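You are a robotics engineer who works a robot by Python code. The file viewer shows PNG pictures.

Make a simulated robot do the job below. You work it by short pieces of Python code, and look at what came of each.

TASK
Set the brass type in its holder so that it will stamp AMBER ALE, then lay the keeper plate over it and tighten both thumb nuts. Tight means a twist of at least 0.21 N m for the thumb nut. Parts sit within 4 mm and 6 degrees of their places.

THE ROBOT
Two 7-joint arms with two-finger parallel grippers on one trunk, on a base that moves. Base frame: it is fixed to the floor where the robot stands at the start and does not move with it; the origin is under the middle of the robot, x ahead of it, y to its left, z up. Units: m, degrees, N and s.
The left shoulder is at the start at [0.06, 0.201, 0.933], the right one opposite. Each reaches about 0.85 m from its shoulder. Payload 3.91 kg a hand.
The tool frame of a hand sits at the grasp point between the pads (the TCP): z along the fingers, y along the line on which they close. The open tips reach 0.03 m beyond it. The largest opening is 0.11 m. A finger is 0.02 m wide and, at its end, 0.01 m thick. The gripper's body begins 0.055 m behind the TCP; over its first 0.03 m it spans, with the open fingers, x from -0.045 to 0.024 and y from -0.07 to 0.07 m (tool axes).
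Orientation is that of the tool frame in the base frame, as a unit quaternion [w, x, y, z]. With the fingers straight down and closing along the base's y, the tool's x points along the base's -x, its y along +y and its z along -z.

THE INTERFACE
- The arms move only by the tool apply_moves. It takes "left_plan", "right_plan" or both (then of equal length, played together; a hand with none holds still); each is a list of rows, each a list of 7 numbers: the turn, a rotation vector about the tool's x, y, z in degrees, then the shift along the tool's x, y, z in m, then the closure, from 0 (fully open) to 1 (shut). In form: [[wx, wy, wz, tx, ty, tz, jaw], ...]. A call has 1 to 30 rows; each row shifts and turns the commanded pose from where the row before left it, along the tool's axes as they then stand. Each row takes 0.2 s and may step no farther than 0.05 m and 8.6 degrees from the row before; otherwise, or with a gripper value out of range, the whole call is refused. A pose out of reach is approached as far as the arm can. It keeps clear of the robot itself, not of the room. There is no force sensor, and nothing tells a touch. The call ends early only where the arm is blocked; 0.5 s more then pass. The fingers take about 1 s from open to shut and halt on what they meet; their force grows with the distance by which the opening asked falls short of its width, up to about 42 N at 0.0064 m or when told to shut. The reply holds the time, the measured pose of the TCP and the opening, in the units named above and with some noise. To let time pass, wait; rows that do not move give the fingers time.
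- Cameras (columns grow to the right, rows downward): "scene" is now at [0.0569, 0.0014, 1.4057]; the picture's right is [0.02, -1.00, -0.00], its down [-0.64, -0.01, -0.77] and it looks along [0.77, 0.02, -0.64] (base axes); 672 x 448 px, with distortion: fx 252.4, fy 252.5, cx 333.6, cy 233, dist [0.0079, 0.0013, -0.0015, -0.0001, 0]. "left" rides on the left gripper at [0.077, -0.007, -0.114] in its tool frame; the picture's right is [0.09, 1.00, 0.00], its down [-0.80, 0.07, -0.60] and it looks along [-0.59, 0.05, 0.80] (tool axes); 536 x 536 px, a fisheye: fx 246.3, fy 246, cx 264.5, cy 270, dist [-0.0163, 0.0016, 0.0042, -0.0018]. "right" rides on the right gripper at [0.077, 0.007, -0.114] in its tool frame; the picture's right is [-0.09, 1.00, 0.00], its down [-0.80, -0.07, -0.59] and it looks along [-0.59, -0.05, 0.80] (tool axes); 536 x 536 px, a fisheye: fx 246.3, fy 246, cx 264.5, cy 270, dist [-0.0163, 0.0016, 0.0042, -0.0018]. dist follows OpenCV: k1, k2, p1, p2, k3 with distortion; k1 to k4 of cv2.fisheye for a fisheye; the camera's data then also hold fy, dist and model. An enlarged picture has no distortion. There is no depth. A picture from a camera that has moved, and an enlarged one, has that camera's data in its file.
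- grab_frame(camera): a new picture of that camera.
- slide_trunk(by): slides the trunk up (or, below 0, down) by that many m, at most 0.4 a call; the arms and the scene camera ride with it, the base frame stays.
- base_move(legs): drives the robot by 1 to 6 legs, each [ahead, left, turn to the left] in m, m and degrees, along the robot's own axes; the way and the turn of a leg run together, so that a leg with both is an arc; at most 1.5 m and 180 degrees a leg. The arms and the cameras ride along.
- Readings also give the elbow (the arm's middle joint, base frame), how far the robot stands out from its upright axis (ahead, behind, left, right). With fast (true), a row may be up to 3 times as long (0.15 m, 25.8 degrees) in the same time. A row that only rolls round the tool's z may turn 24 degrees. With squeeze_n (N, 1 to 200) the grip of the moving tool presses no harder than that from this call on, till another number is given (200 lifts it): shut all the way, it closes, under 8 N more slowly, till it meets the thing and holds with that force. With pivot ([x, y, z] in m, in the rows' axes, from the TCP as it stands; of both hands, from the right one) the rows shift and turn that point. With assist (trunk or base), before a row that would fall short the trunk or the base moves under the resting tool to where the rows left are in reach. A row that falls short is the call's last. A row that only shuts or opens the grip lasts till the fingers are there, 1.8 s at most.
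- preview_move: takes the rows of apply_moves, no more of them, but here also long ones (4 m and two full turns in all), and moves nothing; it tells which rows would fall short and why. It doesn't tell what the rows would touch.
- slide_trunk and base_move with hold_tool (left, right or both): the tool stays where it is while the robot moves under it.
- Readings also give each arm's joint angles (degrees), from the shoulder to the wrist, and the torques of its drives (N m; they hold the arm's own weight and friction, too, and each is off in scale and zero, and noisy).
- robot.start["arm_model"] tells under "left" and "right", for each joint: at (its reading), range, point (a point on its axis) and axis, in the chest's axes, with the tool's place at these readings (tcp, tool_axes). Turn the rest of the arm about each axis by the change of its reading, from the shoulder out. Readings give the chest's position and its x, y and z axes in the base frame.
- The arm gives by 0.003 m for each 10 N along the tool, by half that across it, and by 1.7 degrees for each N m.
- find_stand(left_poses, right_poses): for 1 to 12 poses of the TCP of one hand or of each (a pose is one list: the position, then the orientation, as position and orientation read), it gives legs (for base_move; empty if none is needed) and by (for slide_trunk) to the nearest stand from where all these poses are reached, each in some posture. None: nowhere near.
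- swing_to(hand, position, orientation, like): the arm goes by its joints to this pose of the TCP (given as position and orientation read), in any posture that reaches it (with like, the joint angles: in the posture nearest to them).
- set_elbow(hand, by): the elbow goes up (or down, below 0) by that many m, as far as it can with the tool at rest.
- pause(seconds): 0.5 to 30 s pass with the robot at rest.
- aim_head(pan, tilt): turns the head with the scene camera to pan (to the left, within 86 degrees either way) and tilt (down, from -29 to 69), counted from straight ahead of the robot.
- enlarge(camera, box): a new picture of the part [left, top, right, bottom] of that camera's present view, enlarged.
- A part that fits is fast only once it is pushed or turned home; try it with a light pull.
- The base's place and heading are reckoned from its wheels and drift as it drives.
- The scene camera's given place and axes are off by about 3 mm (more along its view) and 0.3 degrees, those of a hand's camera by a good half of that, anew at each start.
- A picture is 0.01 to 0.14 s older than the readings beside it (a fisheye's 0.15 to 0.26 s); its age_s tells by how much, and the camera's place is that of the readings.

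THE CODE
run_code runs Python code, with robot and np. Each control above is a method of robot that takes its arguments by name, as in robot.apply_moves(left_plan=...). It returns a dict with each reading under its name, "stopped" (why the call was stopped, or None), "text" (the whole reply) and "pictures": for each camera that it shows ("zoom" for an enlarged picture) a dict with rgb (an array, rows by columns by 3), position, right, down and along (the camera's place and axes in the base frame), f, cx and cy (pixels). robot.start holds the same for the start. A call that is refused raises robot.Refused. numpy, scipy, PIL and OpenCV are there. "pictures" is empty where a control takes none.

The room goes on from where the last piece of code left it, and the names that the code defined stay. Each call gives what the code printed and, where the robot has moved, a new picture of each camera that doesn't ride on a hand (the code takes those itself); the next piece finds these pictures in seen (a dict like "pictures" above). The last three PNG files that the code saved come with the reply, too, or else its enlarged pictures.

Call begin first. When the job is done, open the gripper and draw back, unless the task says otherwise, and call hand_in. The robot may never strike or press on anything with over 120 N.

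Request:
begin()

```text
The code runs in /workdir/runs/start0.
time_s: 0.0
left_position: [0.3495, 0.1427, 1.1755]
left_orientation: [-0.001, 0.0, 1.0, 0.0]
left_gripper_width: 0.11
left_joint angles: [-30.4, 8.6, 6.6, 69.2, -18.5, 113.6, 31.4]
left_joint torques: [-3.12, -7.45, 1.28, -3.69, -0.03, 0.08, 0.0]
left_elbow: [0.1037, 0.2907, 1.2558]
right_position: [0.3731, -0.2439, 1.1414]
right_orientation: [0.0, 0.001, 1.0, 0.0]
right_gripper_width: 0.11
right_joint angles: [-1.2, 4.0, 18.5, 73.9, -21.2, 108.0, 14.3]
right_joint torques: [-2.32, -6.21, 2.09, -5.22, 0.09, -0.11, -0.01]
right_elbow: [0.0829, -0.318, 1.2498]
trunk travel left (down, up): [-0.377, 0.213]
robot x, y, heading: [0.0006, -0.0001, -0.2]
stands out: [0.418, 0.287, 0.371, 0.388]
chest position: [0.0003, -0.0026, 0.9331]
chest axes: [[1.0, 0.0, -0.0012], [0.0, 1.0, 0.0002], [0.0012, -0.0002, 1.0]]
head pan, tilt: [1.1, 39.7]
at 0 s; pictures: scene
```

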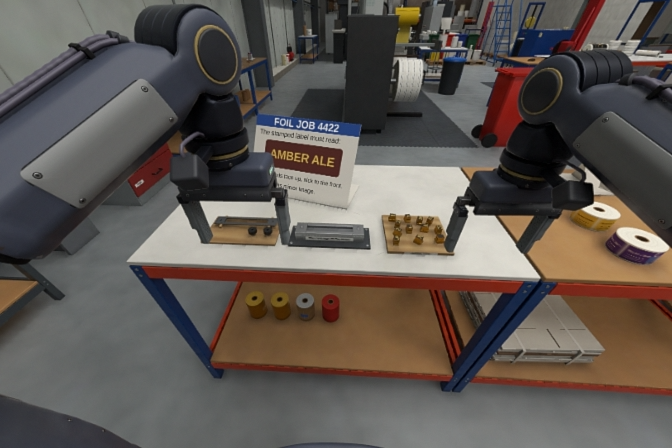

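```python
from PIL import Image
import cv2
def save(p,name):
    Image.fromarray(p['rgb']).save(name)
print(robot.start.keys())
print(robot.start['arm_model'])
r=robot.enlarge(camera='scene',box=[245,105,375,215]);save(r['pictures']['zoom'],'a.png')
r=robot.enlarge(camera='scene',box=[195,190,385,270]);save(r['pictures']['zoom'],'b.png')
r=robot.enlarge(camera='scene',box=[365,195,475,270]);save(r['pictures']['zoom'],'c.png')
print({k:v for k,v in r['pictures']['zoom'].items() if k!='rgb'}, r['pictures']['zoom']['rgb'].shape)
```

```text
dict_keys(['stopped', 'text', 'time_s', 'left_position', 'left_orientation', 'left_gripper_width', 'left_joint angles', 'left_joint torques', 'left_elbow', 'right_position', 'right_orientation', 'right_gripper_width', 'right_joint angles', 'right_joint torques', 'right_elbow', 'trunk travel left (down, up)', 'robot x, y, heading', 'stands out', 'chest position', 'chest axes', 'head pan, tilt', 'pictures', 'arm_model'])
{'left': {'at': [-30.41, 8.6, 6.65, 69.21, -18.46, 113.56, 31.35], 'range': [[-129.0, 129.0], [-84.0, 118.0], [-147.0, 147.0], [2.0, 152.0], [-164.0, 164.0], [-115.0, 115.0], [-172.0, 172.0]], 'point': [[0.0591, 0.1464, -0.1509], [0.0589, 0.2016, 0.0003], [0.0719, 0.2288, 0.0971], [0.1021, 0.2922, 0.323], [0.1802, 0.2446, 0.363], [0.3462, 0.1435, 0.4481], [0.3463, 0.1435, 0.3781]], 'axis': [[-0.0011, 0.3431, 0.9393], [0.5066, 0.8101, -0.2953], [-0.1278, -0.2681, -0.9549], [0.6019, 0.7443, -0.2896], [-0.7824, 0.4767, -0.4009], [0.5201, 0.8541, 0.0005], [-0.0013, 0.0002, 1.0]], 'slides': [False, False, False, False, False, False, False], 'tcp': [0.3465, 0.1435, 0.2431], 'tool_axes': [[-1.0, -0.0002, -0.0013], [-0.0002, 1.0, -0.0002], [0.0013, -0.0002, -1.0]]}, 'right': {'at': [-1.22, 4.05, 18.52, 73.95, -21.23, 107.99, 14.27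], 'range': [[-129.0, 129.0], [-84.0, 118.0], [-147.0, 147.0], [2.0, 152.0], [-164.0, 164.0], [-115.0, 115.0], [-172.0, 172.0]], 'point': [[0.0591, -0.1461, -0.1509], [0.0589, -0.2012, 0.0003], [0.0659, -0.2357, 0.0954], [0.0824, -0.3163, 0.3173], [0.1744, -0.293, 0.3483], [0.3699, -0.2437, 0.4144], [0.37, -0.2437, 0.3444]], 'axis': [[0.0011, 0.3427, -0.9395], [-0.0217, 0.9392, 0.3426], [0.0694, -0.3404, 0.9377], [-0.3373, 0.8766, 0.3432], [0.9214, 0.2327, 0.3111], [-0.2446, 0.9696, -0.001], [0.0026, -0.0003, -1.0]], 'slides': [False, False, False, False, False, False, False], 'tcp': [0.3704, -0.2437, 0.2094], 'tool_axes': [[-1.0, 0.0019, -0.0026], [0.0019, 1.0, -0.0003], [0.0026, -0.0003, -1.0]]}}
{'position': array([5.6900e-02, 1.4000e-03, 1.4057e+00]), 'right': array([ 1.990e-02, -9.998e-01, -2.000e-04]), 'down': array([-0.6399, -0.0125, -0.7684]), 'along': array([ 0.7682,  0.0154, -0.64  ]), 'f': 1507.3, 'cx': -178.9, 'cy': 226.6, 'age_s': 0.022} (448, 672, 3)
at 0 s; pictures: a.png, b.png, c.png
```

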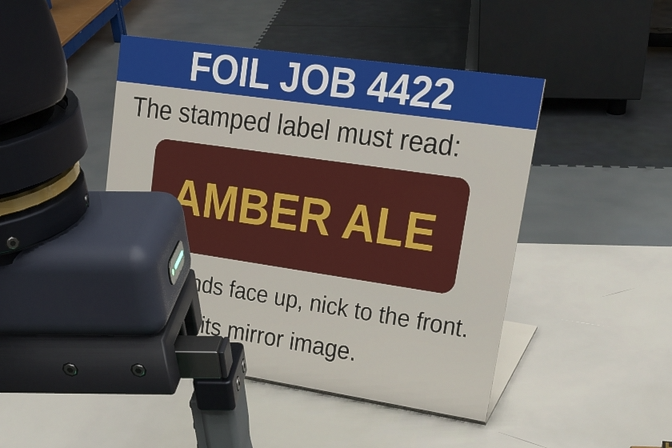

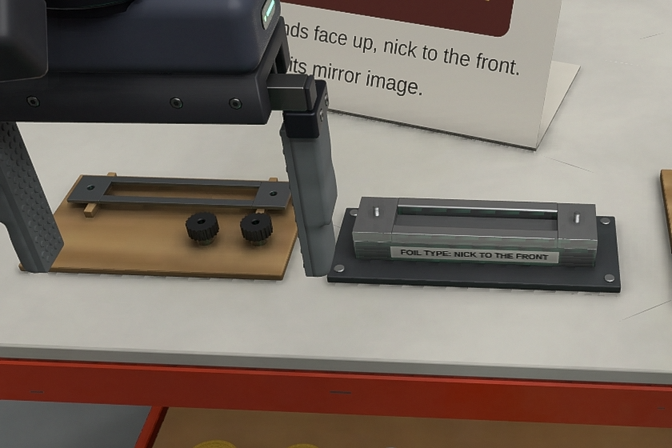

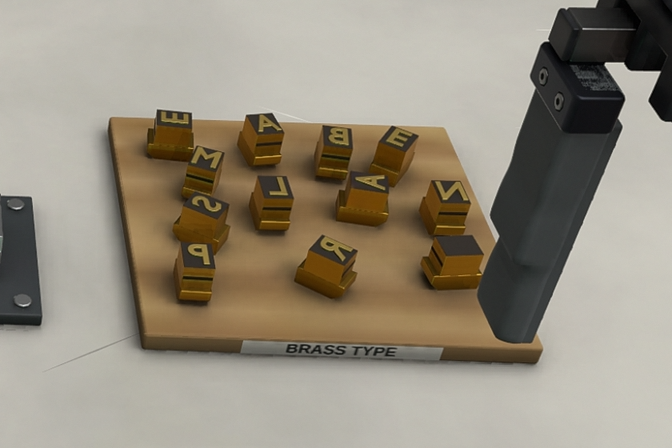

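```python
for c in ['left','right']:
    r=robot.grab_frame(camera=c);p=r['pictures'][c];save(p,c+'.png');print({k:v for k,v in p.items() if k!='rgb'})
print(r['text'])
r=robot.grab_frame(camera='scene');p=r['pictures']['scene'];print({k:v for k,v in p.items() if k!='rgb'})
```

```text
{'position': array([0.2713, 0.1353, 1.29  ]), 'right': array([-8.830e-02,  9.961e-01,  8.000e-04]), 'down': array([0.8012, 0.0705, 0.5943]), 'along': array([ 0.592 ,  0.0531, -0.8043]), 'f': 246.3, 'cx': 264.5, 'cy': 270.0, 'fy': 246.0, 'dist': array([-0.0163,  0.0016,  0.0042, -0.0018]), 'model': 'fisheye', 'age_s': 0.171}
{'position': array([ 0.2943, -0.2376,  1.2553]), 'right': array([8.950e-02, 9.959e-01, 9.000e-04]), 'down': array([ 0.8016, -0.0725,  0.5935]), 'along': array([ 0.5912, -0.0524, -0.8049]), 'f': 246.3, 'cx': 264.5, 'cy': 270.0, 'fy': 246.0, 'dist': array([-0.0163,  0.0016,  0.0042, -0.0018]), 'model': 'fisheye', 'age_s': 0.21}
taken
{'position': array([5.6900e-02, 1.4000e-03, 1.4057e+00]), 'right': array([ 1.990e-02, -9.998e-01, -2.000e-04]), 'down': array([-0.6399, -0.0125, -0.7684]), 'along': array([ 0.7682,  0.0154, -0.64  ]), 'f': 252.4, 'cx': 333.6, 'cy': 233.0, 'fy': 252.5, 'dist': array([ 0.0079,  0.0013, -0.0015, -0.0001,  0.    ]), 'model': 'radial', 'age_s': 0.022}
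at 0 s; pictures: left.png, right.png
```

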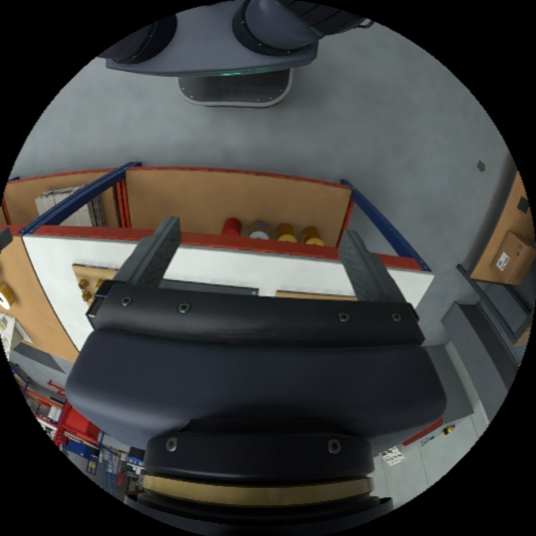

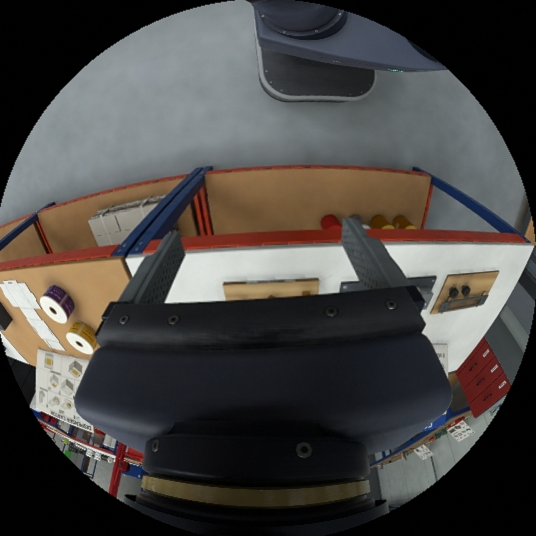

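```python
import os
lib = r'''
import numpy as np, cv2, time
from PIL import Image, ImageDraw
from scipy.spatial.transform import Rotation as Rot
np.set_printoptions(precision=4, suppress=True, linewidth=160)
def save(p,name,scale=1):
    im=Image.fromarray(p['rgb'] if isinstance(p,dict) else p)
    if scale!=1: im=im.resize((int(im.width*scale),int(im.height*scale)),Image.LANCZOS)
    im.save(name)
def camR(p):
    R=np.array([p['right'],p['down'],p['along']],float).T
    u,s,vt=np.linalg.svd(R); return u@vt
def Kmat(p): return np.array([[p['f'],0,p['cx']],[0,p.get('fy',p['f']),p['cy']],[0,0,1.]])
def ray(p,uv):
    uv=np.array(uv,float).reshape(-1,1,2); m=p.get('model')
    if m=='fisheye': n=cv2.fisheye.undistortPoints(uv,Kmat(p),np.array(p['dist'],float)).reshape(-1,2)
    elif m is not None: n=cv2.undistortPoints(uv,Kmat(p),np.array(p['dist'],float)).reshape(-1,2)
    else: n=(uv.reshape(-1,2)-[p['cx'],p['cy']])/[p['f'],p.get('fy',p['f'])]
    d=np.c_[n,np.ones(len(n))]@camR(p).T
    return d/np.linalg.norm(d,axis=1)[:,None]
def proj(p,X):
    X=np.array(X,float).reshape(-1,3); c=(X-np.array(p['position']))@camR(p); m=p.get('model')
    if m=='fisheye':
        r=np.hypot(c[:,0],c[:,1]); th=np.arctan2(r,c[:,2]); k=p['dist']
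        td=th*(1+k[0]*th**2+k[1]*th**4+k[2]*th**6+k[3]*th**8)
        s=td/np.maximum(r,1e-12)
        return np.c_[p['f']*c[:,0]*s+p['cx'],p['fy']*c[:,1]*s+p['cy']]
    if m is not None:
        return cv2.projectPoints(c.reshape(-1,1,3),np.zeros(3),np.zeros(3),Kmat(p),np.array(p['dist'],float))[0].reshape(-1,2)
    return c[:,:2]/c[:,2:]*[p['f'],p.get('fy',p['f'])]+[p['cx'],p['cy']]
def onz(p,uv,z):
    d=ray(p,uv); o=np.array(p['position']); t=(z-o[2])/d[:,2]
    return o+d*t[:,None]
def tri(obs):
    A=np.zeros((3,3));b=np.zeros(3);L=[]
    for p,uv in obs:
        d=ray(p,uv)[0];o=np.array(p['position']);M=np.eye(3)-np.outer(d,d);A+=M;b+=M@o;L.append((M,o))
    X=np.linalg.solve(A,b)
    return X,np.array([np.linalg.norm(M@(X-o)) for M,o in L])
def q2R(q): return Rot.from_quat([q[1],q[2],q[3],q[0]]).as_matrix()
def R2q(R):
    x=Rot.from_matrix(R).as_quat(); return [float(x[3]),float(x[0]),float(x[1]),float(x[2])]
R0=np.diag([-1.,1,-1])
def Rz(a): return Rot.from_euler('z',a,degrees=True).as_matrix()
def Ry(a): return Rot.from_euler('y',a,degrees=True).as_matrix()
def Rx(a): return Rot.from_euler('x',a,degrees=True).as_matrix()
def down(yaw=0,tilt=0):
    # tilt>0: fingers lean forward (tool z gets +x before yaw)
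    return Rz(yaw)@Ry(-tilt)@R0
def ortho(p,x0,x1,y0,y1,z,res=0.0002):
    # top view at plane z; up = +x, left = +y
    xs=np.arange(x1,x0,-res); ys=np.arange(y1,y0,-res)
    Y,X=np.meshgrid(ys,xs)
    uv=proj(p,np.c_[X.ravel(),Y.ravel(),np.full(X.size,z)]).reshape(X.shape+(2,)).astype(np.float32)
    return cv2.remap(p['rgb'],uv[...,0],uv[...,1],cv2.INTER_CUBIC)
'''
open('lib.py','w').write(lib); exec(lib)
PL=robot.grab_frame(camera='left')['pictures']['left']
PR=robot.grab_frame(camera='right')['pictures']['right']
PS=robot.grab_frame(camera='scene')['pictures']['scene']
print(tri([(PR,(224,282)),(PS,(454,254))]))
print(tri([(PR,(319,279)),(PS,(388,252))]))
print(tri([(PR,(533,243)),(PS,(128,263)),(PL,(433,272))]))
print(tri([(PR,(126,258)),(PS,(541,280)),(PL,(22,235))]))
```

```text
(array([ 0.5951, -0.344 ,  0.8796]), array([0.0024, 0.0024]))
(array([ 0.6126, -0.1534,  0.8686]), array([0.0012, 0.0012]))
(array([0.5588, 0.613 , 0.8574]), array([0.002 , 0.0043, 0.0025]))
(array([ 0.5218, -0.5577,  0.8616]), array([0.0027, 0.0022, 0.0009]))
at 0 s; pictures: none, as the robot has not moved
```

```python
for n,uv in dict(holderFL=(288,246),holderFR=(370,249),holderBR=(369,228),trayFL=(388,252),trayFR=(454,254),trayBL=(383,214),trayBR=(440,216),ktFL=(201,244),ktFR=(275,245),ktBR=(280,219),signR=(347,208),signL=(290,203),edge=(330,273)).items():
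    print(n,onz(PS,uv,0.865))
print('base',tri([(PL,(236,106)),(PR,(319,101))]))
print(onz(PL,(236,106),0.0),onz(PL,(236,106),0.3))
print('chest',tri([(PL,(232,74)),(PR,(395,69))]))
print('shelf',tri([(PL,(350,182)),(PR,(420,168))]))
d=down(0)
print(robot.find_stand(left_poses=[[0.68,0.27,0.88]+R2q(d),[0.66,0.05,0.9]+R2q(d)],right_poses=[[0.72,-0.3,0.88]+R2q(d),[0.66,0.1,0.9]+R2q(d)]))
```

```text
holderFL [[0.6391 0.1568 0.865 ]]
holderFR [[ 0.6304 -0.1003  0.865 ]]
holderBR [[ 0.735  -0.1064  0.865 ]]
trayFL [[ 0.618  -0.1543  0.865 ]]
trayFR [[ 0.6131 -0.3532  0.865 ]]
trayBL [[ 0.8185 -0.165   0.865 ]]
trayBR [[ 0.8096 -0.3702  0.865 ]]
ktFL [[0.6426 0.434  0.865 ]]
ktFR [[0.6429 0.1987 0.865 ]]
ktBR [[0.7804 0.208  0.865 ]]
signR [[ 0.8551 -0.0335  0.865 ]]
signL [[0.8852 0.1881 0.865 ]]
edge [[0.53  0.021 0.865]]
base (array([0.2388, 0.0061, 0.1207]), array([0.0003, 0.0003]))
[[ 0.2351 -0.0073  0.    ]] [[0.2435 0.0259 0.3   ]]
chest (array([0.1761, 0.0577, 0.7196]), array([0.0025, 0.0025]))
shelf (array([0.5693, 0.635 , 0.0083]), array([0.0033, 0.0033]))
{'stopped': None, 'text': 'legs: [[0.225, 0.0, 0.0]]\nby: 0.0', 'legs': [[0.225, 0.0, 0.0]], 'by': 0.0, 'pictures': {}}
at 0 s; pictures: scene
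```

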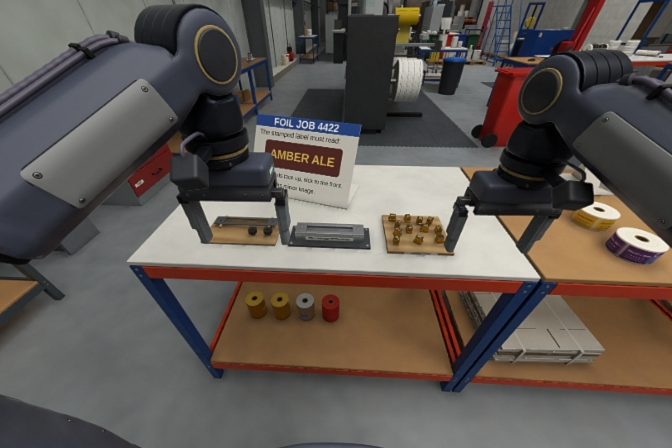

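```python
r=robot.base_move(legs=[[0.22,0,0]]);print(r['text'])
r=robot.aim_head(pan=0,tilt=52);print(r['text'])
```

```text
time_s: 2.0
left_position: [0.5685, 0.1417, 1.1754]
left_orientation: [-0.001, 0.001, 1.0, 0.0]
left_gripper_width: 0.11
left_joint angles: [-30.4, 8.7, 6.7, 69.0, -18.5, 113.7, 31.4]
left_joint torques: [-3.19, -7.97, 1.33, -3.68, 0.0, 0.08, 0.0]
left_elbow: [0.322, 0.2925, 1.2549]
right_position: [0.5916, -0.2467, 1.142]
right_orientation: [-0.001, 0.002, 1.0, 0.0]
right_gripper_width: 0.11
right_joint angles: [-1.2, 4.1, 18.5, 73.8, -21.2, 108.1, 14.2]
right_joint torques: [-2.22, -6.47, 2.04, -5.23, 0.09, -0.06, -0.01]
right_elbow: [0.3019, -0.3142, 1.2505]
trunk travel left (down, up): [-0.377, 0.213]
robot x, y, heading: [0.2151, -0.0018, -0.0]
stands out: [0.419, 0.287, 0.371, 0.388]
chest position: [0.2198, -0.0008, 0.9313]
chest axes: [[1.0, -0.0022, -0.0014], [0.0022, 1.0, 0.0002], [0.0014, -0.0002, 1.0]]
head pan, tilt: [1.1, 39.7]
time_s: 3.2
left_position: [0.5681, 0.1417, 1.1755]
left_orientation: [-0.001, 0.001, 1.0, 0.0]
left_gripper_width: 0.11
left_joint angles: [-30.4, 8.7, 6.6, 69.0, -18.5, 113.7, 31.3]
left_joint torques: [-3.16, -7.74, 1.24, -3.57, -0.02, 0.08, -0.01]
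left_elbow: [0.322, 0.2925, 1.2549]
right_position: [0.5913, -0.2467, 1.142]
right_orientation: [-0.001, 0.002, 1.0, 0.0]
right_gripper_width: 0.11
right_joint angles: [-1.2, 4.2, 18.5, 73.8, -21.2, 108.1, 14.2]
right_joint torques: [-2.38, -6.32, 2.17, -5.18, 0.08, -0.1, -0.02]
right_elbow: [0.3019, -0.3142, 1.2505]
trunk travel left (down, up): [-0.377, 0.213]
robot x, y, heading: [0.2149, -0.0018, -0.0]
stands out: [0.419, 0.287, 0.371, 0.388]
chest position: [0.2194, -0.0008, 0.9313]
chest axes: [[1.0, -0.0022, -0.0012], [0.0022, 1.0, 0.0002], [0.0012, -0.0002, 1.0]]
head pan, tilt: [0.0, 52.1]
at 3 s; pictures: scene
```

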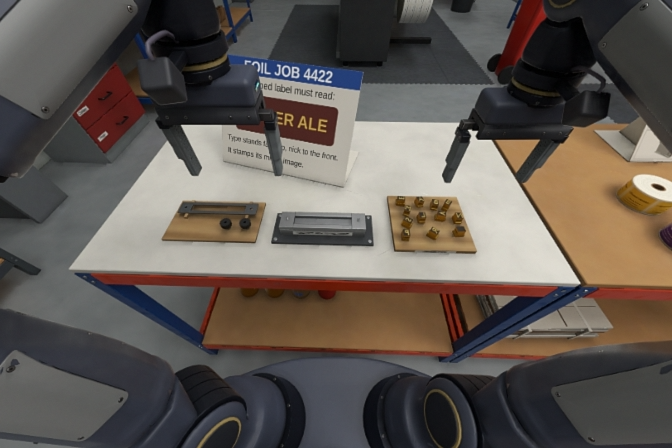

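```python
def zoom(cam,box):
    return robot.enlarge(camera=cam,box=[float(b) for b in box])['pictures']['zoom']
ZS1=zoom('scene',[266,190,378,265]);save(ZS1,'a.png',1.5)
ZS2=zoom('scene',[376,186,488,261]);save(ZS2,'b.png',1.5)
ZS3=zoom('scene',[158,185,270,260]);save(ZS3,'c.png',1.5)
```

```text
at 3 s; pictures: a.png, b.png, c.png
```

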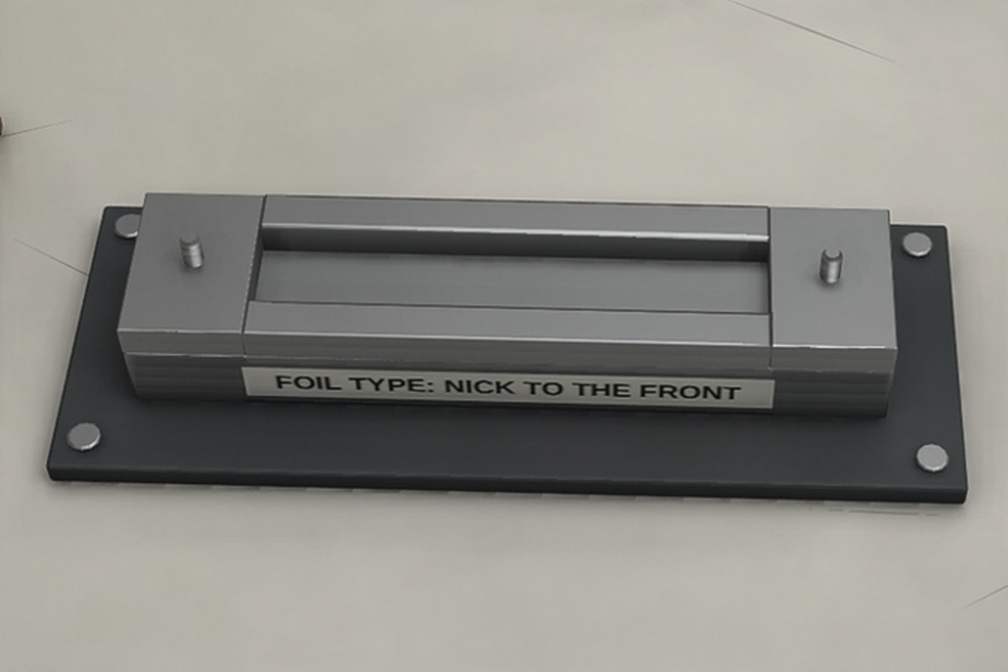

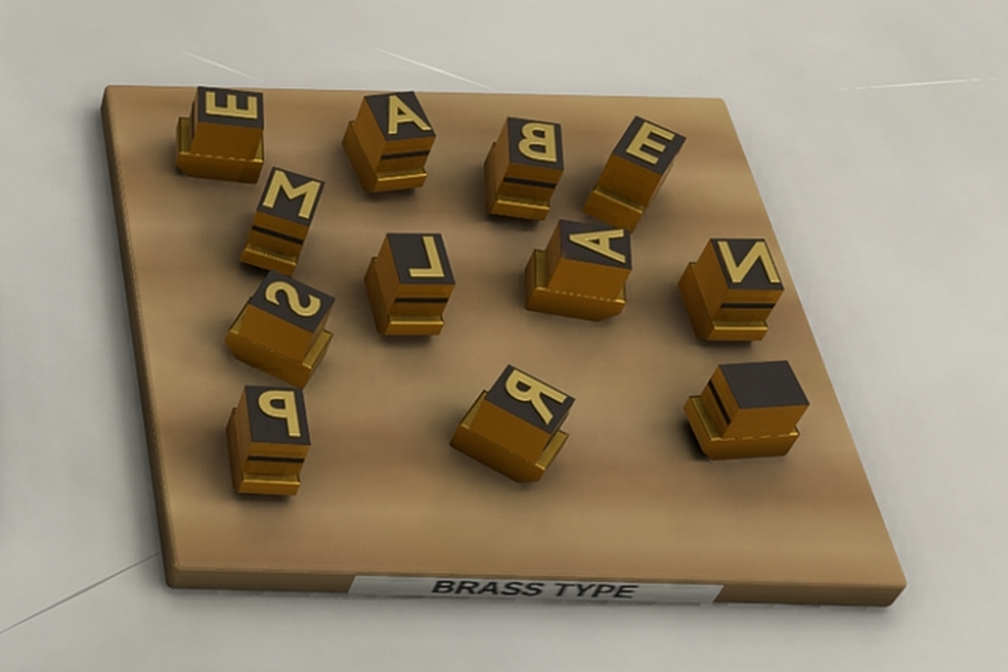

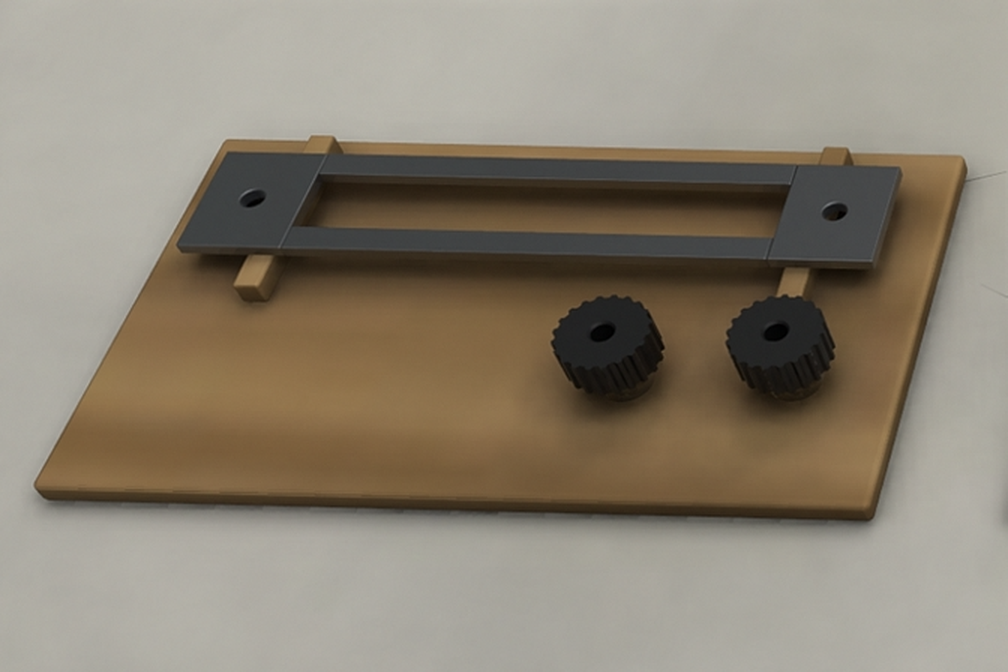

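```python
lib2 = r'''
ST={}
JAW={'left':0.0,'right':0.0}
def upd(r):
    for k,v in r.items():
        if k not in('pictures',): ST[k]=v
    if r.get('stopped'): print('STOPPED:',r['stopped'])
    return r
def pose(h): return np.array(ST[h+'_position'],float), q2R(ST[h+'_orientation'])
def yawof(R):
    M=R@R0.T; return np.degrees(np.arctan2(M[1,0]-M[0,1],M[0,0]+M[1,1]))
def tiltof(R): return np.degrees(R[:2,2])
def show(h):
    p,R=pose(h); print(h,'t=%.1f'%ST['time_s'],p,'yaw %.2f'%yawof(R),'lean',tiltof(R).round(2),'w',ST[h+'_gripper_width'],'q',ST[h+'_joint angles'],'tq',ST[h+'_joint torques'])
def rows_between(p0,Ra,p1,Rb,jaw,step=0.03,ang=8.0,nmin=1):
    rv=Rot.from_matrix(Ra.T@Rb).as_rotvec(); a=np.degrees(np.linalg.norm(rv)); d=np.linalg.norm(p1-p0)
    n=max(nmin,int(np.ceil(d/step-1e-9)),int(np.ceil(a/ang-1e-9)))
    rows=[];R=Ra.copy();dR=Rot.from_rotvec(rv/n).as_matrix()
    for i in range(n):
        t=R.T@((p1-p0)/n); rows.append([float(x) for x in list(np.degrees(rv/n))+list(t)+[jaw]]); R=R@dR
    return rows
def play(h,rows,**kw):
    r=None
    for i in range(0,len(rows),30):
        r=upd(robot.apply_moves(**{h+'_plan':rows[i:i+30]},**kw))
        JAW[h]=rows[i:i+30][-1][6]
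        if r.get('stopped'): break
    return r
def goto(h,p=None,R=None,jaw=None,step=0.03,ang=8.0,**kw):
    p0,Ra=pose(h)
    p=p0 if p is None else np.array(p,float); R=Ra if R is None else R
    jaw=JAW[h] if jaw is None else jaw
    return play(h,rows_between(p0,Ra,p,R,jaw,step,ang),**kw)
def path(h,wps,jaw=None,**kw):
    p0,Ra=pose(h); rows=[]; jaw=JAW[h] if jaw is None else jaw
    for w in wps:
        p=np.array(w[0],float);R=Ra if w[1] is None else w[1]; step=w[2] if len(w)>2 else 0.03
        rows+=rows_between(p0,Ra,p,R,jaw,step); p0,Ra=p,R
    return play(h,rows,**kw)
def rel(h,d,jaw=None,step=0.03,**kw):
    p0,Ra=pose(h); jaw=JAW[h] if jaw is None else jaw
    return play(h,rows_between(p0,Ra,p0+np.array(d,float),Ra,jaw,step),**kw)
def grip(h,jaw,**kw): return play(h,[[0,0,0,0,0,0,float(jaw)]],**kw)
def w2j(w): return float(1-w/0.11)
def wait(s=0.5): return upd(robot.pause(seconds=s))
def grab(c): return robot.grab_frame(camera=c)['pictures'][c]
def zoom(cam,box): return robot.enlarge(camera=cam,box=[float(b) for b in box])['pictures']['zoom']
def zoomat(cam,X,half,P=None):
    P=grab(cam) if P is None else P
    u,v=proj(P,X)[0]
    H,W=P['rgb'].shape[:2]; hx=half*W/H
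    u=np.clip(u,hx,W-hx); v=np.clip(v,half,H-half)
    return zoom(cam,[u-hx,v-half,u+hx,v+half])
def info(p): print({k:v for k,v in p.items() if k!='rgb'},p['rgb'].shape)
'''
open('lib2.py','w').write(lib2); exec(lib2)
wait(0.5); show('left'); show('right')
r=goto('right',[0.76,-0.26,1.02],down(0)); print(r['text']); show('right')
wait(0.5); show('right')
P=grab('right'); save(P,'a.png',1.5)
Z=zoomat('right',[0.715,-0.26,0.88],100,P); info(Z); save(Z,'b.png',2)
```

```text
left t=3.7 [0.5681 0.1418 1.1755] yaw -0.11 lean [-0.11  0.  ] w 0.11 q [-30.4, 8.7, 6.6, 69.0, -18.5, 113.7, 31.3] tq [-3.19, -7.6, 1.4, -3.57, -0.01, 0.06, -0.01]
right t=3.7 [ 0.5913 -0.2467  1.142 ] yaw -0.23 lean [-0.11  0.  ] w 0.11 q [-1.2, 4.1, 18.5, 73.8, -21.2, 108.1, 14.2] tq [-2.29, -6.22, 2.05, -5.2, 0.08, -0.13, -0.01]
time_s: 6.0
left_position: [0.5678, 0.1418, 1.1737]
left_orientation: [-0.001, 0.001, 1.0, 0.0]
left_gripper_width: 0.11
left_joint angles: [-30.5, 8.6, 6.7, 69.1, -18.5, 113.7, 31.4]
left_joint torques: [-3.19, -7.19, 1.26, -3.72, -0.02, 0.06, 0.0]
left_elbow: [0.3231, 0.2894, 1.2538]
right_position: [0.7589, -0.2583, 1.0203]
right_orientation: [0.0, 0.002, 1.0, 0.0]
right_gripper_width: 0.11
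right_joint angles: [1.8, 30.7, 13.8, 59.3, -26.8, 94.0, 9.3]
right_joint torques: [-5.07, -12.61, 2.57, -5.44, 0.03, -0.03, 0.04]
right_elbow: [0.4492, -0.3088, 1.2078]
right joints allow a turn about the tool's z of: [170.0, -190.0]
trunk travel left (down, up): [-0.377, 0.213]
robot x, y, heading: [0.2149, -0.0018, -0.0]
stands out: [0.587, 0.287, 0.371, 0.377]
chest position: [0.2199, -0.0008, 0.9313]
chest axes: [[1.0, -0.0022, -0.0017], [0.0022, 1.0, 0.0002], [0.0017, -0.0002, 1.0]]
head pan, tilt: [0.0, 52.1]
right t=6.0 [ 0.7589 -0.2583  1.0203] yaw -0.23 lean [0. 0.] w 0.11 q [1.8, 30.7, 13.8, 59.3, -26.8, 94.0, 9.3] tq [-5.07, -12.61, 2.57, -5.44, 0.03, -0.03, 0.04]
right t=6.5 [ 0.759  -0.2583  1.0201] yaw -0.23 lean [0. 0.] w 0.11 q [1.8, 30.7, 13.8, 59.3, -26.8, 94.0, 9.3] tq [-4.8, -13.08, 2.48, -5.22, 0.08, -0.13, -0.02]
{'position': array([ 0.6815, -0.2502,  1.1328]), 'right': array([ 0.0913,  0.9958, -0.0014]), 'down': array([ 0.8012, -0.0726,  0.5939]), 'along': array([ 0.5914, -0.0553, -0.8045]), 'f': 393.0, 'cx': 287.4, 'cy': 572.3, 'age_s': 0.192} (536, 536, 3)
at 7 s; pictures: scene, a.png, b.png
```

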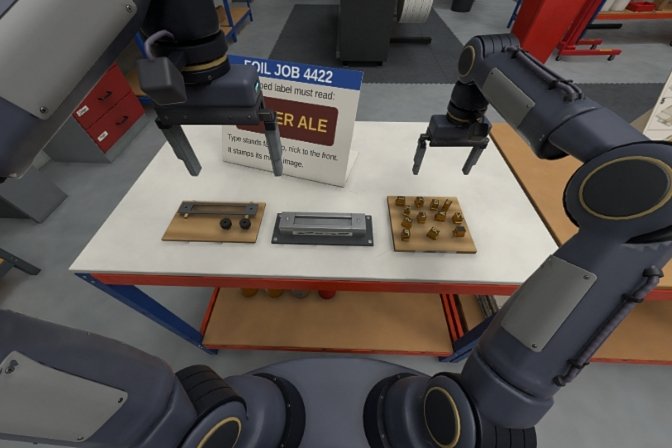

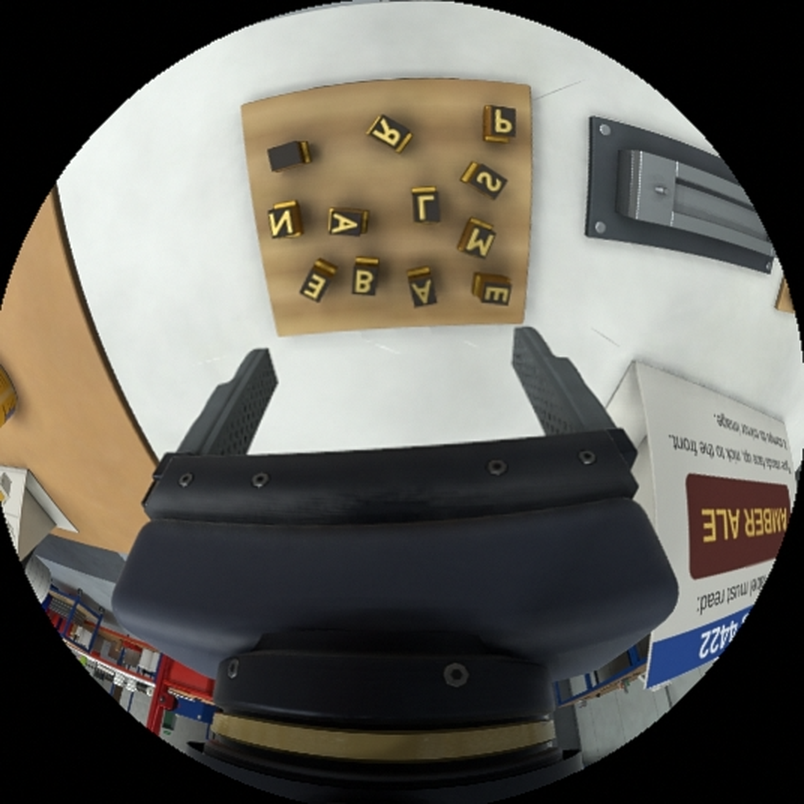

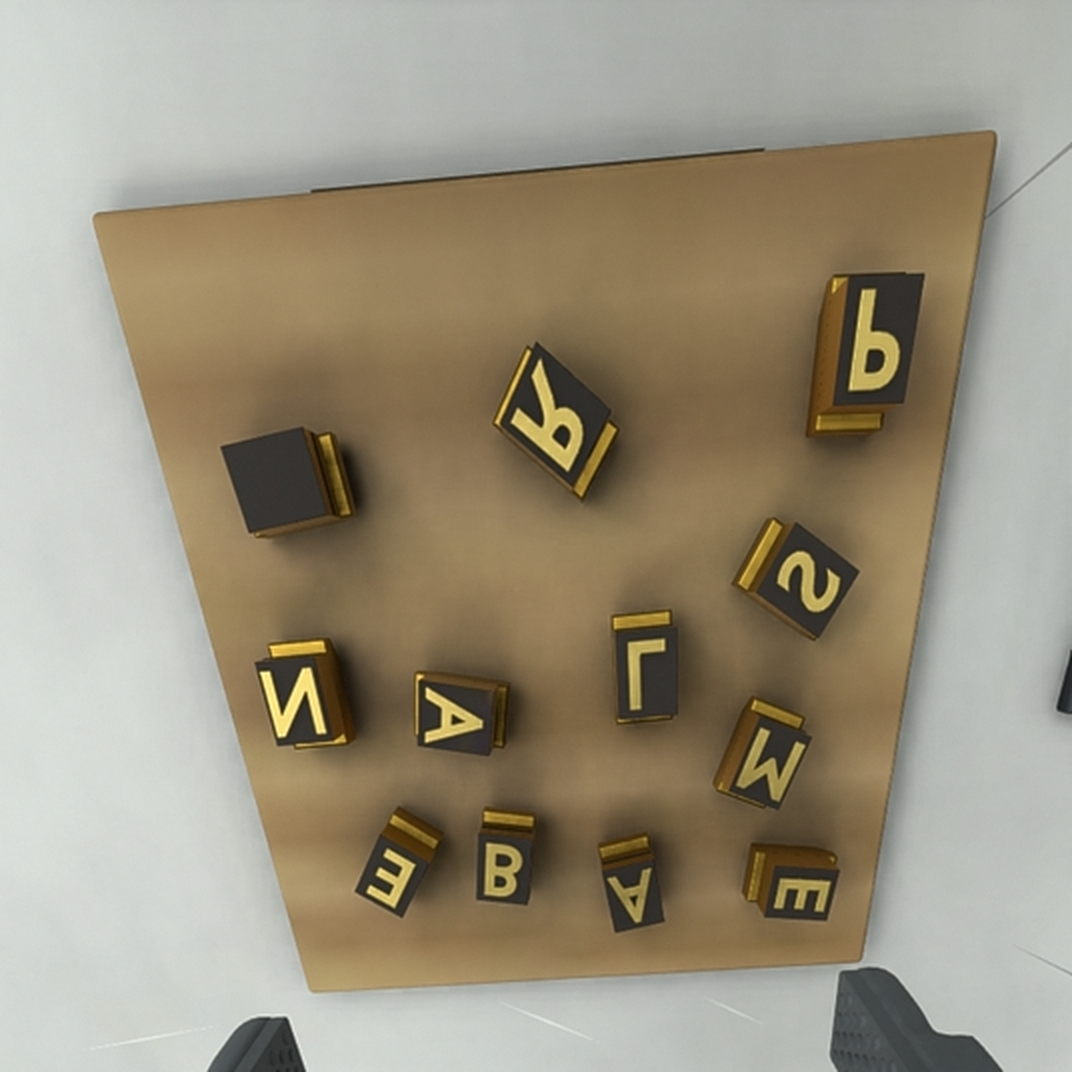

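```python
def view(h,X,rad,P=None):
    # zoomed picture covering a ball of radius rad around X, with tool pose
    P=grab(h) if P is None else P
    X=np.array(X,float)
    pts=np.array([X+rad*np.array([np.cos(a),np.sin(a),0]) for a in np.linspace(0,2*np.pi,16,endpoint=False)])
    uv=proj(P,pts); lo=uv.min(0); hi=uv.max(0); c=(lo+hi)/2; half=max(hi-lo)/2
    half=min(half,267); c=np.clip(c,half,536-half)
    Z=zoom(h,[c[0]-half,c[1]-half,c[0]+half,c[1]+half]); Z['tool']=pose(h); Z['hand']=h
    return Z
TC=np.array([0.725,-0.255,0.89])
VT=[]
VT.append(view('right',TC,0.105))
for yaw,pos in [(0,[0.70,-0.255,1.0]),(45,[0.74,-0.24,1.0]),(90,[0.725,-0.23,1.0]),(-45,[0.74,-0.27,1.0]),(-90,[0.725,-0.28,1.0]),(0,[0.78,-0.255,0.98])]:
    goto('right',pos,down(yaw)); wait(0.5); show('right')
    VT.append(view('right',TC,0.105))
im=np.vstack([np.hstack([v['rgb'] for v in VT[1:4]]),np.hstack([v['rgb'] for v in VT[4:7]])]); save(im,'a.png')
```

```text
right t=8.2 [ 0.699  -0.2554  1.0006] yaw 0.34 lean [0. 0.] w 0.11 q [4.0, 20.1, 13.9, 78.4, -24.6, 85.8, 11.5] tq [-3.89, -10.54, 2.71, -5.57, 0.05, -0.06, -0.02]
right t=10.5 [ 0.7401 -0.2403  0.9985] yaw 45.03 lean [-0.09  0.21] w 0.11 q [5.3, 28.2, 20.4, 68.6, -28.8, 89.6, -30.5] tq [-4.6, -13.06, 2.88, -4.99, 0.07, -0.11, 0.01]
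right t=12.6 [ 0.7253 -0.2296  1.0011] yaw 89.84 lean [ 0.16 -0.  ] w 0.11 q [10.5, 27.0, 30.0, 72.8, -32.3, 89.9, -70.7] tq [-4.4, -12.28, 3.23, -5.13, 0.05, -0.11, 0.03]
right t=16.8 [ 0.7423 -0.269   1.0001] yaw -44.56 lean [-0.02 -0.36] w 0.11 q [0.3, 26.8, 6.8, 67.6, -23.4, 88.1, 51.6] tq [-4.47, -12.58, 2.35, -5.33, 0.09, -0.11, -0.06]
right t=18.9 [ 0.7229 -0.2825  0.9997] yaw -90.16 lean [-0.16  0.  ] w 0.11 q [-3.6, 23.2, -1.7, 71.9, -19.3, 85.9, 93.7] tq [-4.14, -11.02, 2.08, -5.56, 0.06, -0.11, -0.06]
right t=22.2 [ 0.7815 -0.2546  0.9804] yaw -0.11 lean [0.34 0.11] w 0.11 q [3.6, 34.8, 14.9, 60.0, -28.1, 89.1, 10.2] tq [-5.04, -13.66, 2.67, -5.41, 0.09, -0.09, 0.02]
at 22 s; pictures: scene, a.png
```

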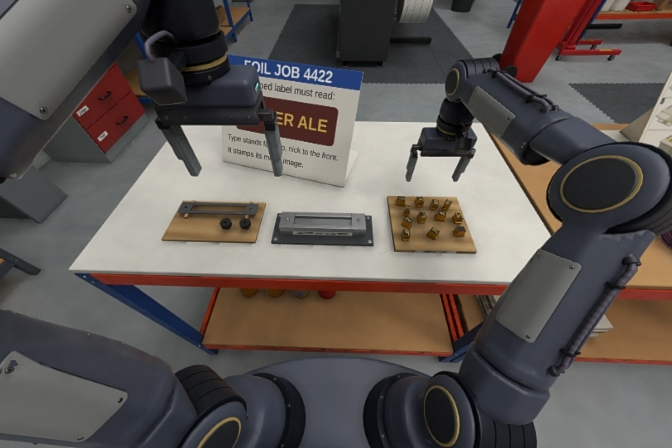

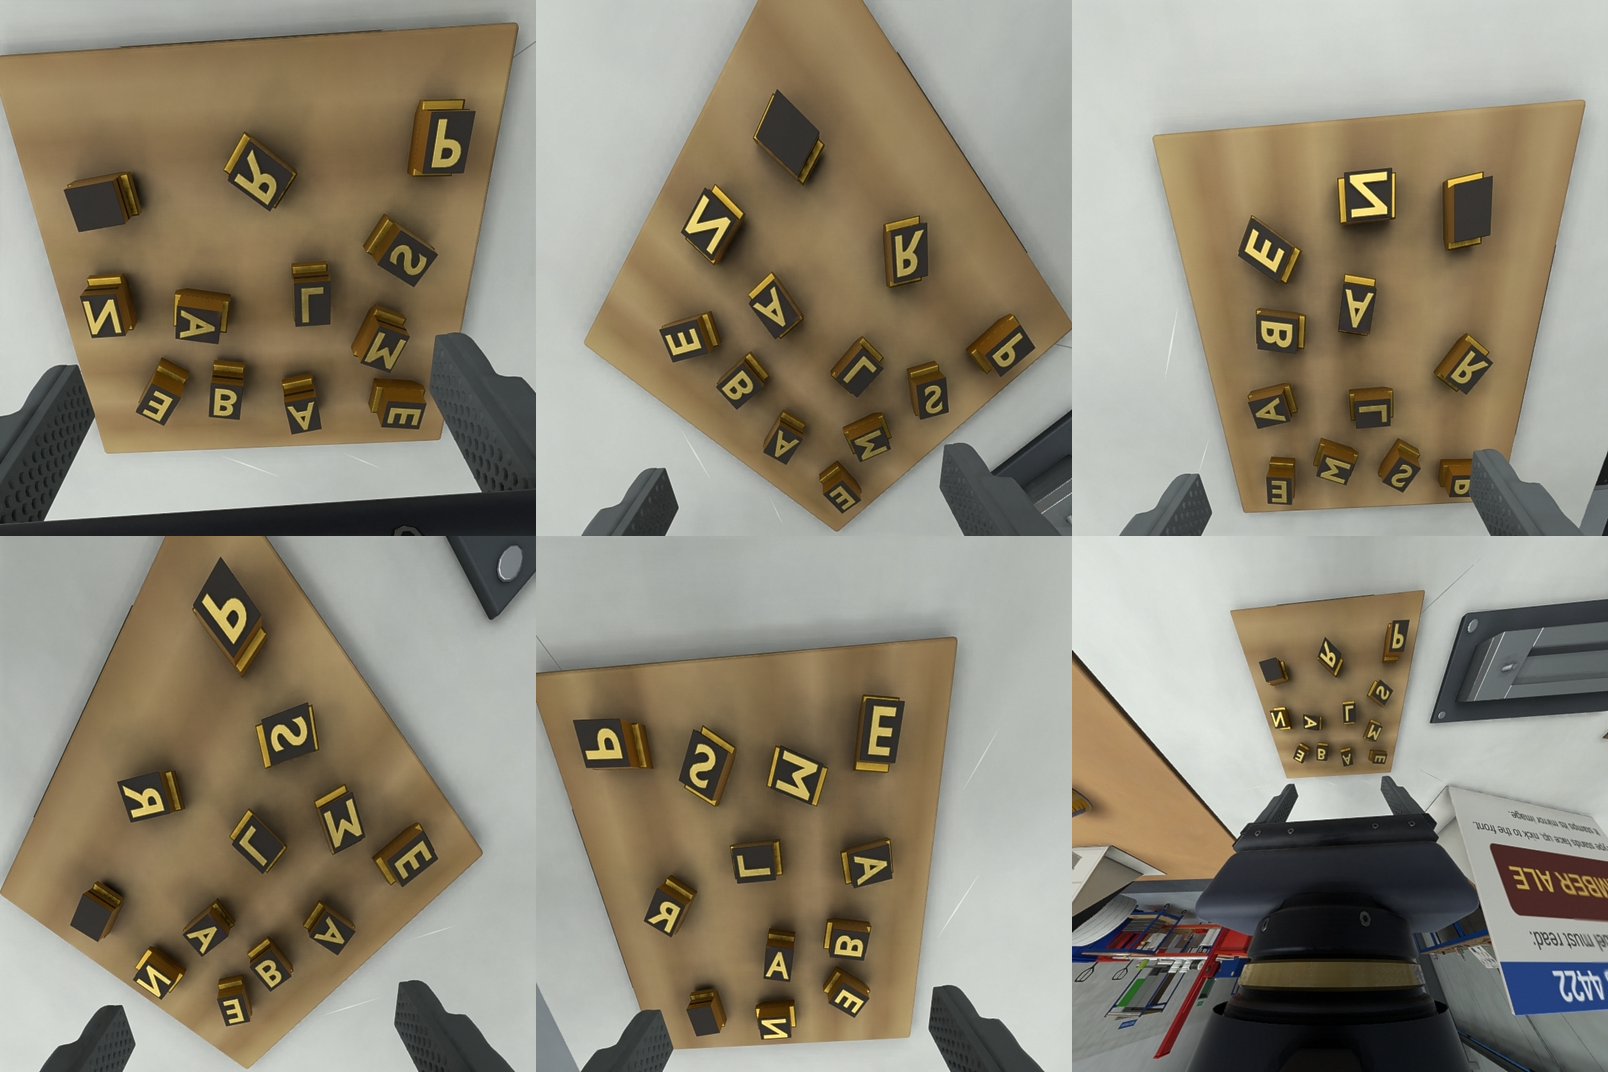

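```python
X,e=tri([(VT[1],(312,305)),(VT[2],(857-536,372)),(VT[3],(1372-1072,413)),(VT[4],(258,845-536)),(VT[5],(758-536,863-536))]);print(X,e)
print(tri([(VT[1],(312,305)),(ZS2,(420/1.5,258/1.5))]))
zt=X[2]
ims=[ortho(v,0.62,0.82,-0.355,-0.155,zt,0.0004) for v in VT[:6]]
save(np.vstack([np.hstack(ims[:3]),np.hstack(ims[3:])]),'a.png')
```

```text
[ 0.706  -0.2334  0.8976] [0.001  0.0019 0.003  0.0031 0.0017]
(array([ 0.7051, -0.2336,  0.8973]), array([0.0001, 0.0001]))
at 22 s; pictures: a.png
```

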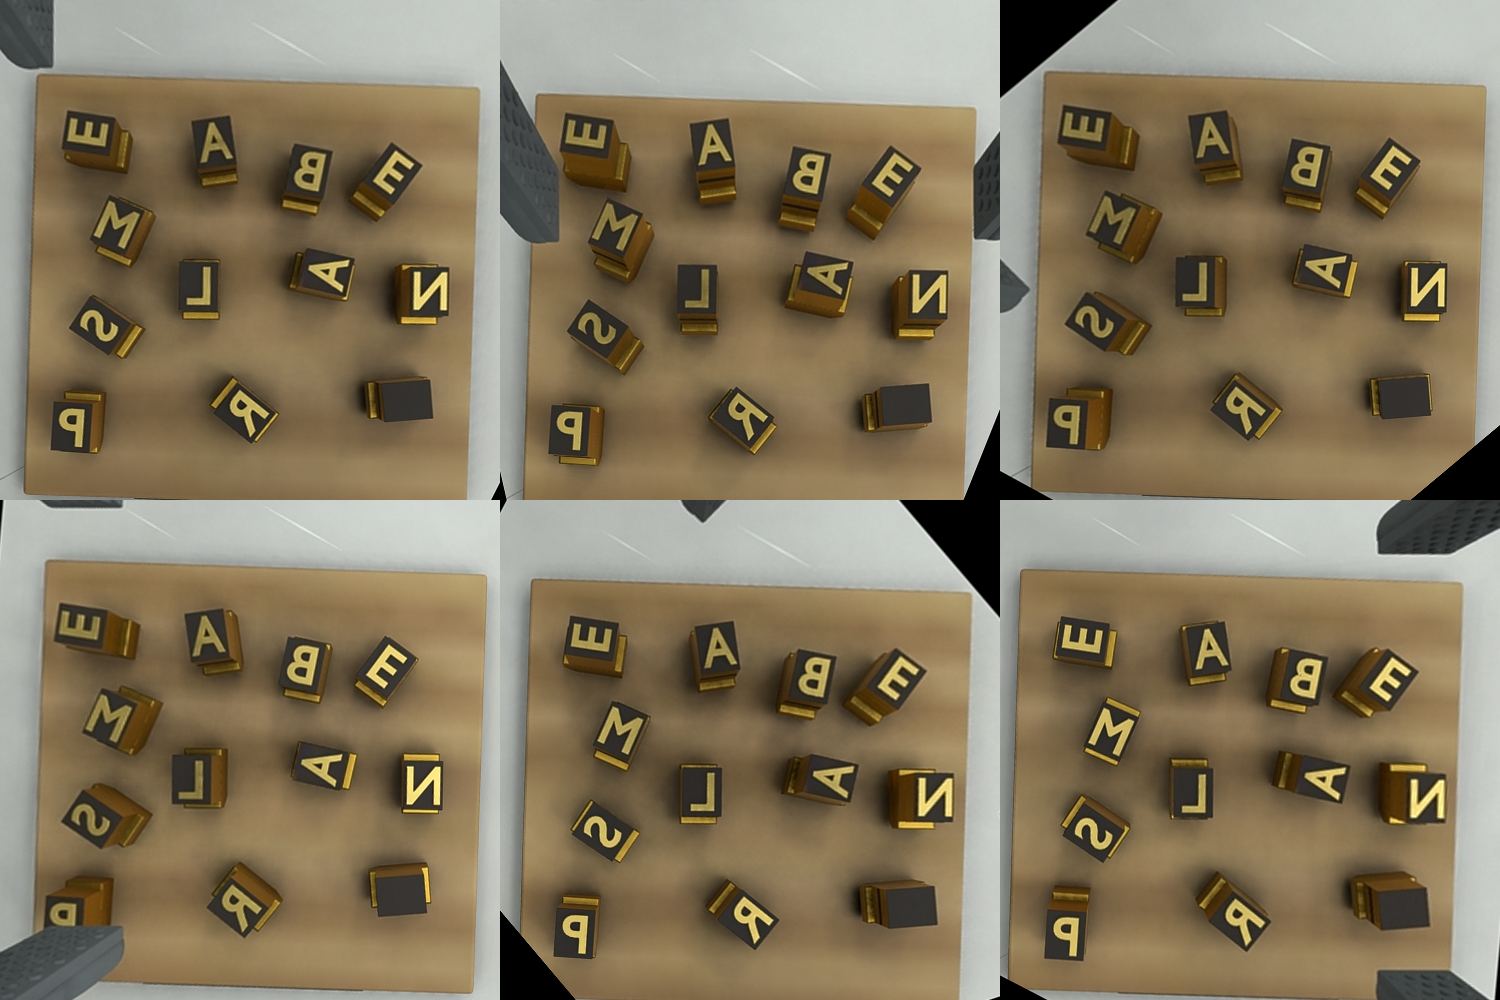

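```python
lib3 = r'''
from scipy.optimize import least_squares
def patch(p,c,z,half=0.02,res=0.0001):
    return ortho(p,c[0]-half,c[0]+half-1e-9,c[1]-half,c[1]+half-1e-9,z,res)
def darkmask(im):
    f=cv2.GaussianBlur(im.astype(np.float32),(0,0),1.5)
    sat=(f[...,0]-f[...,2])/(f.sum(2)/3+10)
    return (sat<0.42)&(f.sum(2)/3<110)&(f.sum(2)/3>22)
def facefit(p,c,z,half=0.018,res=0.0001,dbg=None):
    im=patch(p,c,z,half,res); m=darkmask(im).astype(np.uint8)
    m=cv2.morphologyEx(m,cv2.MORPH_OPEN,np.ones((5,5),np.uint8))
    n,lab,st,cen=cv2.connectedComponentsWithStats(m)
    if n<2: return None
    mid=np.array(im.shape[:2][::-1])/2
    sc=[st[i,4]*(np.linalg.norm(cen[i]-mid)<0.009/res) for i in range(1,n)]
    i=1+int(np.argmax(sc))
    if max(sc)<3000: return None
    pts=np.argwhere(lab==i)[:,::-1].astype(np.float32)
    rect=cv2.minAreaRect(pts); b=cv2.boxPoints(rect)
    W=np.c_[c[0]+half-1e-9-b[:,1]*res,c[1]+half-1e-9-b[:,0]*res]
    e1=W[1]-W[0];e2=W[2]-W[1]
    if np.linalg.norm(e1)<np.linalg.norm(e2): e1,e2=e2,e1
    if dbg is not None:
        im=im.copy();cv2.polylines(im,[b.round().astype(np.int32)],True,(255,0,0),1);dbg.append(im)
    return W.mean(0),np.degrees(np.arctan2(e1[1],e1[0])),np.linalg.norm(e1),np.linalg.norm(e2)
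HE={'left':np.zeros(6),'right':np.zeros(6)}
def fixcam(p,he=None):
    # he: correction in camera axes (shift m, rotvec rad)
    if he is None: he=HE[p['hand']]
    q=dict(p); R=camR(p); q['position']=np.array(p['position'])+R@he[:3]
    R=R@Rot.from_rotvec(he[3:]).as_matrix(); q['right'],q['down'],q['along']=R.T
    return q
'''
open('lib3.py','w').write(lib3); exec(lib3)
px={'E1':(87,131),'A1':(214,142),'B':(310,171),'E2':(395,172),'M':(118,224),'L':(199,286),'A2':(329,273),'N':(430,292),'S':(98,323),'P':(72,427),'R':(247,413),'_':(406,400)}
C0={k:np.array([0.82-v[1]*0.0004,-0.155-v[0]*0.0004]) for k,v in px.items()}
obs=[];dbg=[]
for i,v in enumerate(VT[:6]):
    for k,c in C0.items():
        f=facefit(v,c,zt,dbg=dbg if i in(0,3) else None)
        if f is None: continue
        ok=abs(f[2]-0.0202)<0.0009 and abs(f[3]-0.016)<0.0009
        if i in (0,3) or not ok: print(i,k,f[0],round(f[1],1),round(f[2]*1e3,2),round(f[3]*1e3,2),ok)
        if ok: obs.append((i,k,proj(v,[*f[0],zt])[0],f[1]))
print(len(obs))
save(np.vstack([np.hstack(dbg[j*6:j*6+6]) for j in range(len(dbg)//6)]),'a.png',0.7)
```

```text
0 E1 [ 0.7676 -0.1895] -98.6 20.07 16.03 True
0 A1 [ 0.7637 -0.2401] -172.4 19.93 19.02 False
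0 B [ 0.7533 -0.2741] -101.9 27.31 20.44 False
0 E2 [ 0.7513 -0.312 ] -36.4 19.59 17.63 False
0 M [ 0.7323 -0.197 ] -112.5 24.78 21.13 False
0 L [ 0.7056 -0.233 ] 180.0 21.0 18.1 False
0 A2 [ 0.712  -0.2855] -103.2 21.36 16.43 False
0 N [ 0.6955 -0.3271] -54.2 14.05 10.08 False
0 S [ 0.6887 -0.1932] -126.9 21.44 19.84 False
0 P [ 0.6492 -0.1828] -3.7 19.72 15.92 True
0 R [ 0.6547 -0.2523] -129.1 21.3 16.38 False
0 _ [ 0.6591 -0.3178] -85.9 20.03 16.75 True
1 A1 [ 0.7624 -0.239 ] -173.6 19.76 19.58 False
1 B [ 0.7517 -0.2745] -102.2 25.65 20.0 False
1 M [ 0.7262 -0.1979] -112.1 17.84 11.89 False
1 A2 [ 0.7109 -0.2848] -104.0 21.95 16.42 False
1 N [ 0.695  -0.3258] -62.3 14.29 10.6 False
1 S [ 0.689  -0.1934] -124.3 20.14 17.12 False
1 R [ 0.6556 -0.254 ] -37.3 21.61 21.36 False
1 _ [ 0.6594 -0.3134] -85.2 27.38 18.01 False
2 B [ 0.7548 -0.2744] -101.9 21.46 20.33 False
2 E2 [ 0.7541 -0.3097] -36.6 19.68 19.09 False
2 M [ 0.7272 -0.1971] -103.4 14.74 10.32 False
2 L [ 0.7072 -0.2321] -0.7 21.34 16.45 False
2 A2 [ 0.7154 -0.2842] -105.3 22.51 20.04 False
2 N [ 0.703  -0.3261] -90.5 16.12 15.13 False
2 S [ 0.6914 -0.1922] -128.5 22.08 17.25 False
2 R [ 0.6555 -0.2511] -128.5 21.68 16.19 False
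3 E1 [ 0.7704 -0.1873] -99.8 18.69 16.71 False
3 A1 [ 0.7676 -0.2366] -172.1 17.72 16.36 False
3 B [ 0.7553 -0.2728] -101.1 21.3 20.72 False
3 E2 [ 0.7558 -0.3064] -126.7 23.83 19.84 False
3 M [ 0.7276 -0.1961] -111.2 14.4 9.52 False
3 L [ 0.7081 -0.2307] -0.9 21.31 16.07 False
3 A2 [ 0.7129 -0.2829] -102.2 19.92 19.16 False
3 N [ 0.706  -0.3244] -0.5 20.11 16.31 True
3 S [ 0.6922 -0.1904] -125.0 21.11 16.28 False
3 P [ 0.6462 -0.1838] -90.0 35.9 29.8 False
3 R [ 0.6564 -0.2495] -128.6 21.11 15.94 False
3 _ [ 0.6614 -0.3151] -85.5 20.68 16.17 True
4 A1 [ 0.7613 -0.2431] -171.9 20.69 17.66 False
4 B [ 0.7495 -0.2836] -100.8 25.14 20.34 False
4 M [ 0.7305 -0.1979] -112.9 26.48 20.41 False
4 N [ 0.707  -0.3305] -81.3 10.18 8.36 False
4 S [ 0.6885 -0.1976] -39.7 24.25 21.13 False
4 R [ 0.6552 -0.2548] -26.6 26.3 24.95 False
5 B [ 0.7489 -0.2822] -99.3 26.81 23.51 False
5 M [ 0.7298 -0.1966] -107.2 29.71 23.28 False
5 A2 [ 0.7082 -0.2846] -103.0 20.83 18.24 False
5 N [ 0.7091 -0.3247] -49.8 11.74 9.55 False
5 S [ 0.6864 -0.1915] -123.7 21.52 16.89 False
5 R [ 0.6482 -0.2595] -73.3 9.14 8.61 False
25
at 22 s; pictures: a.png
```

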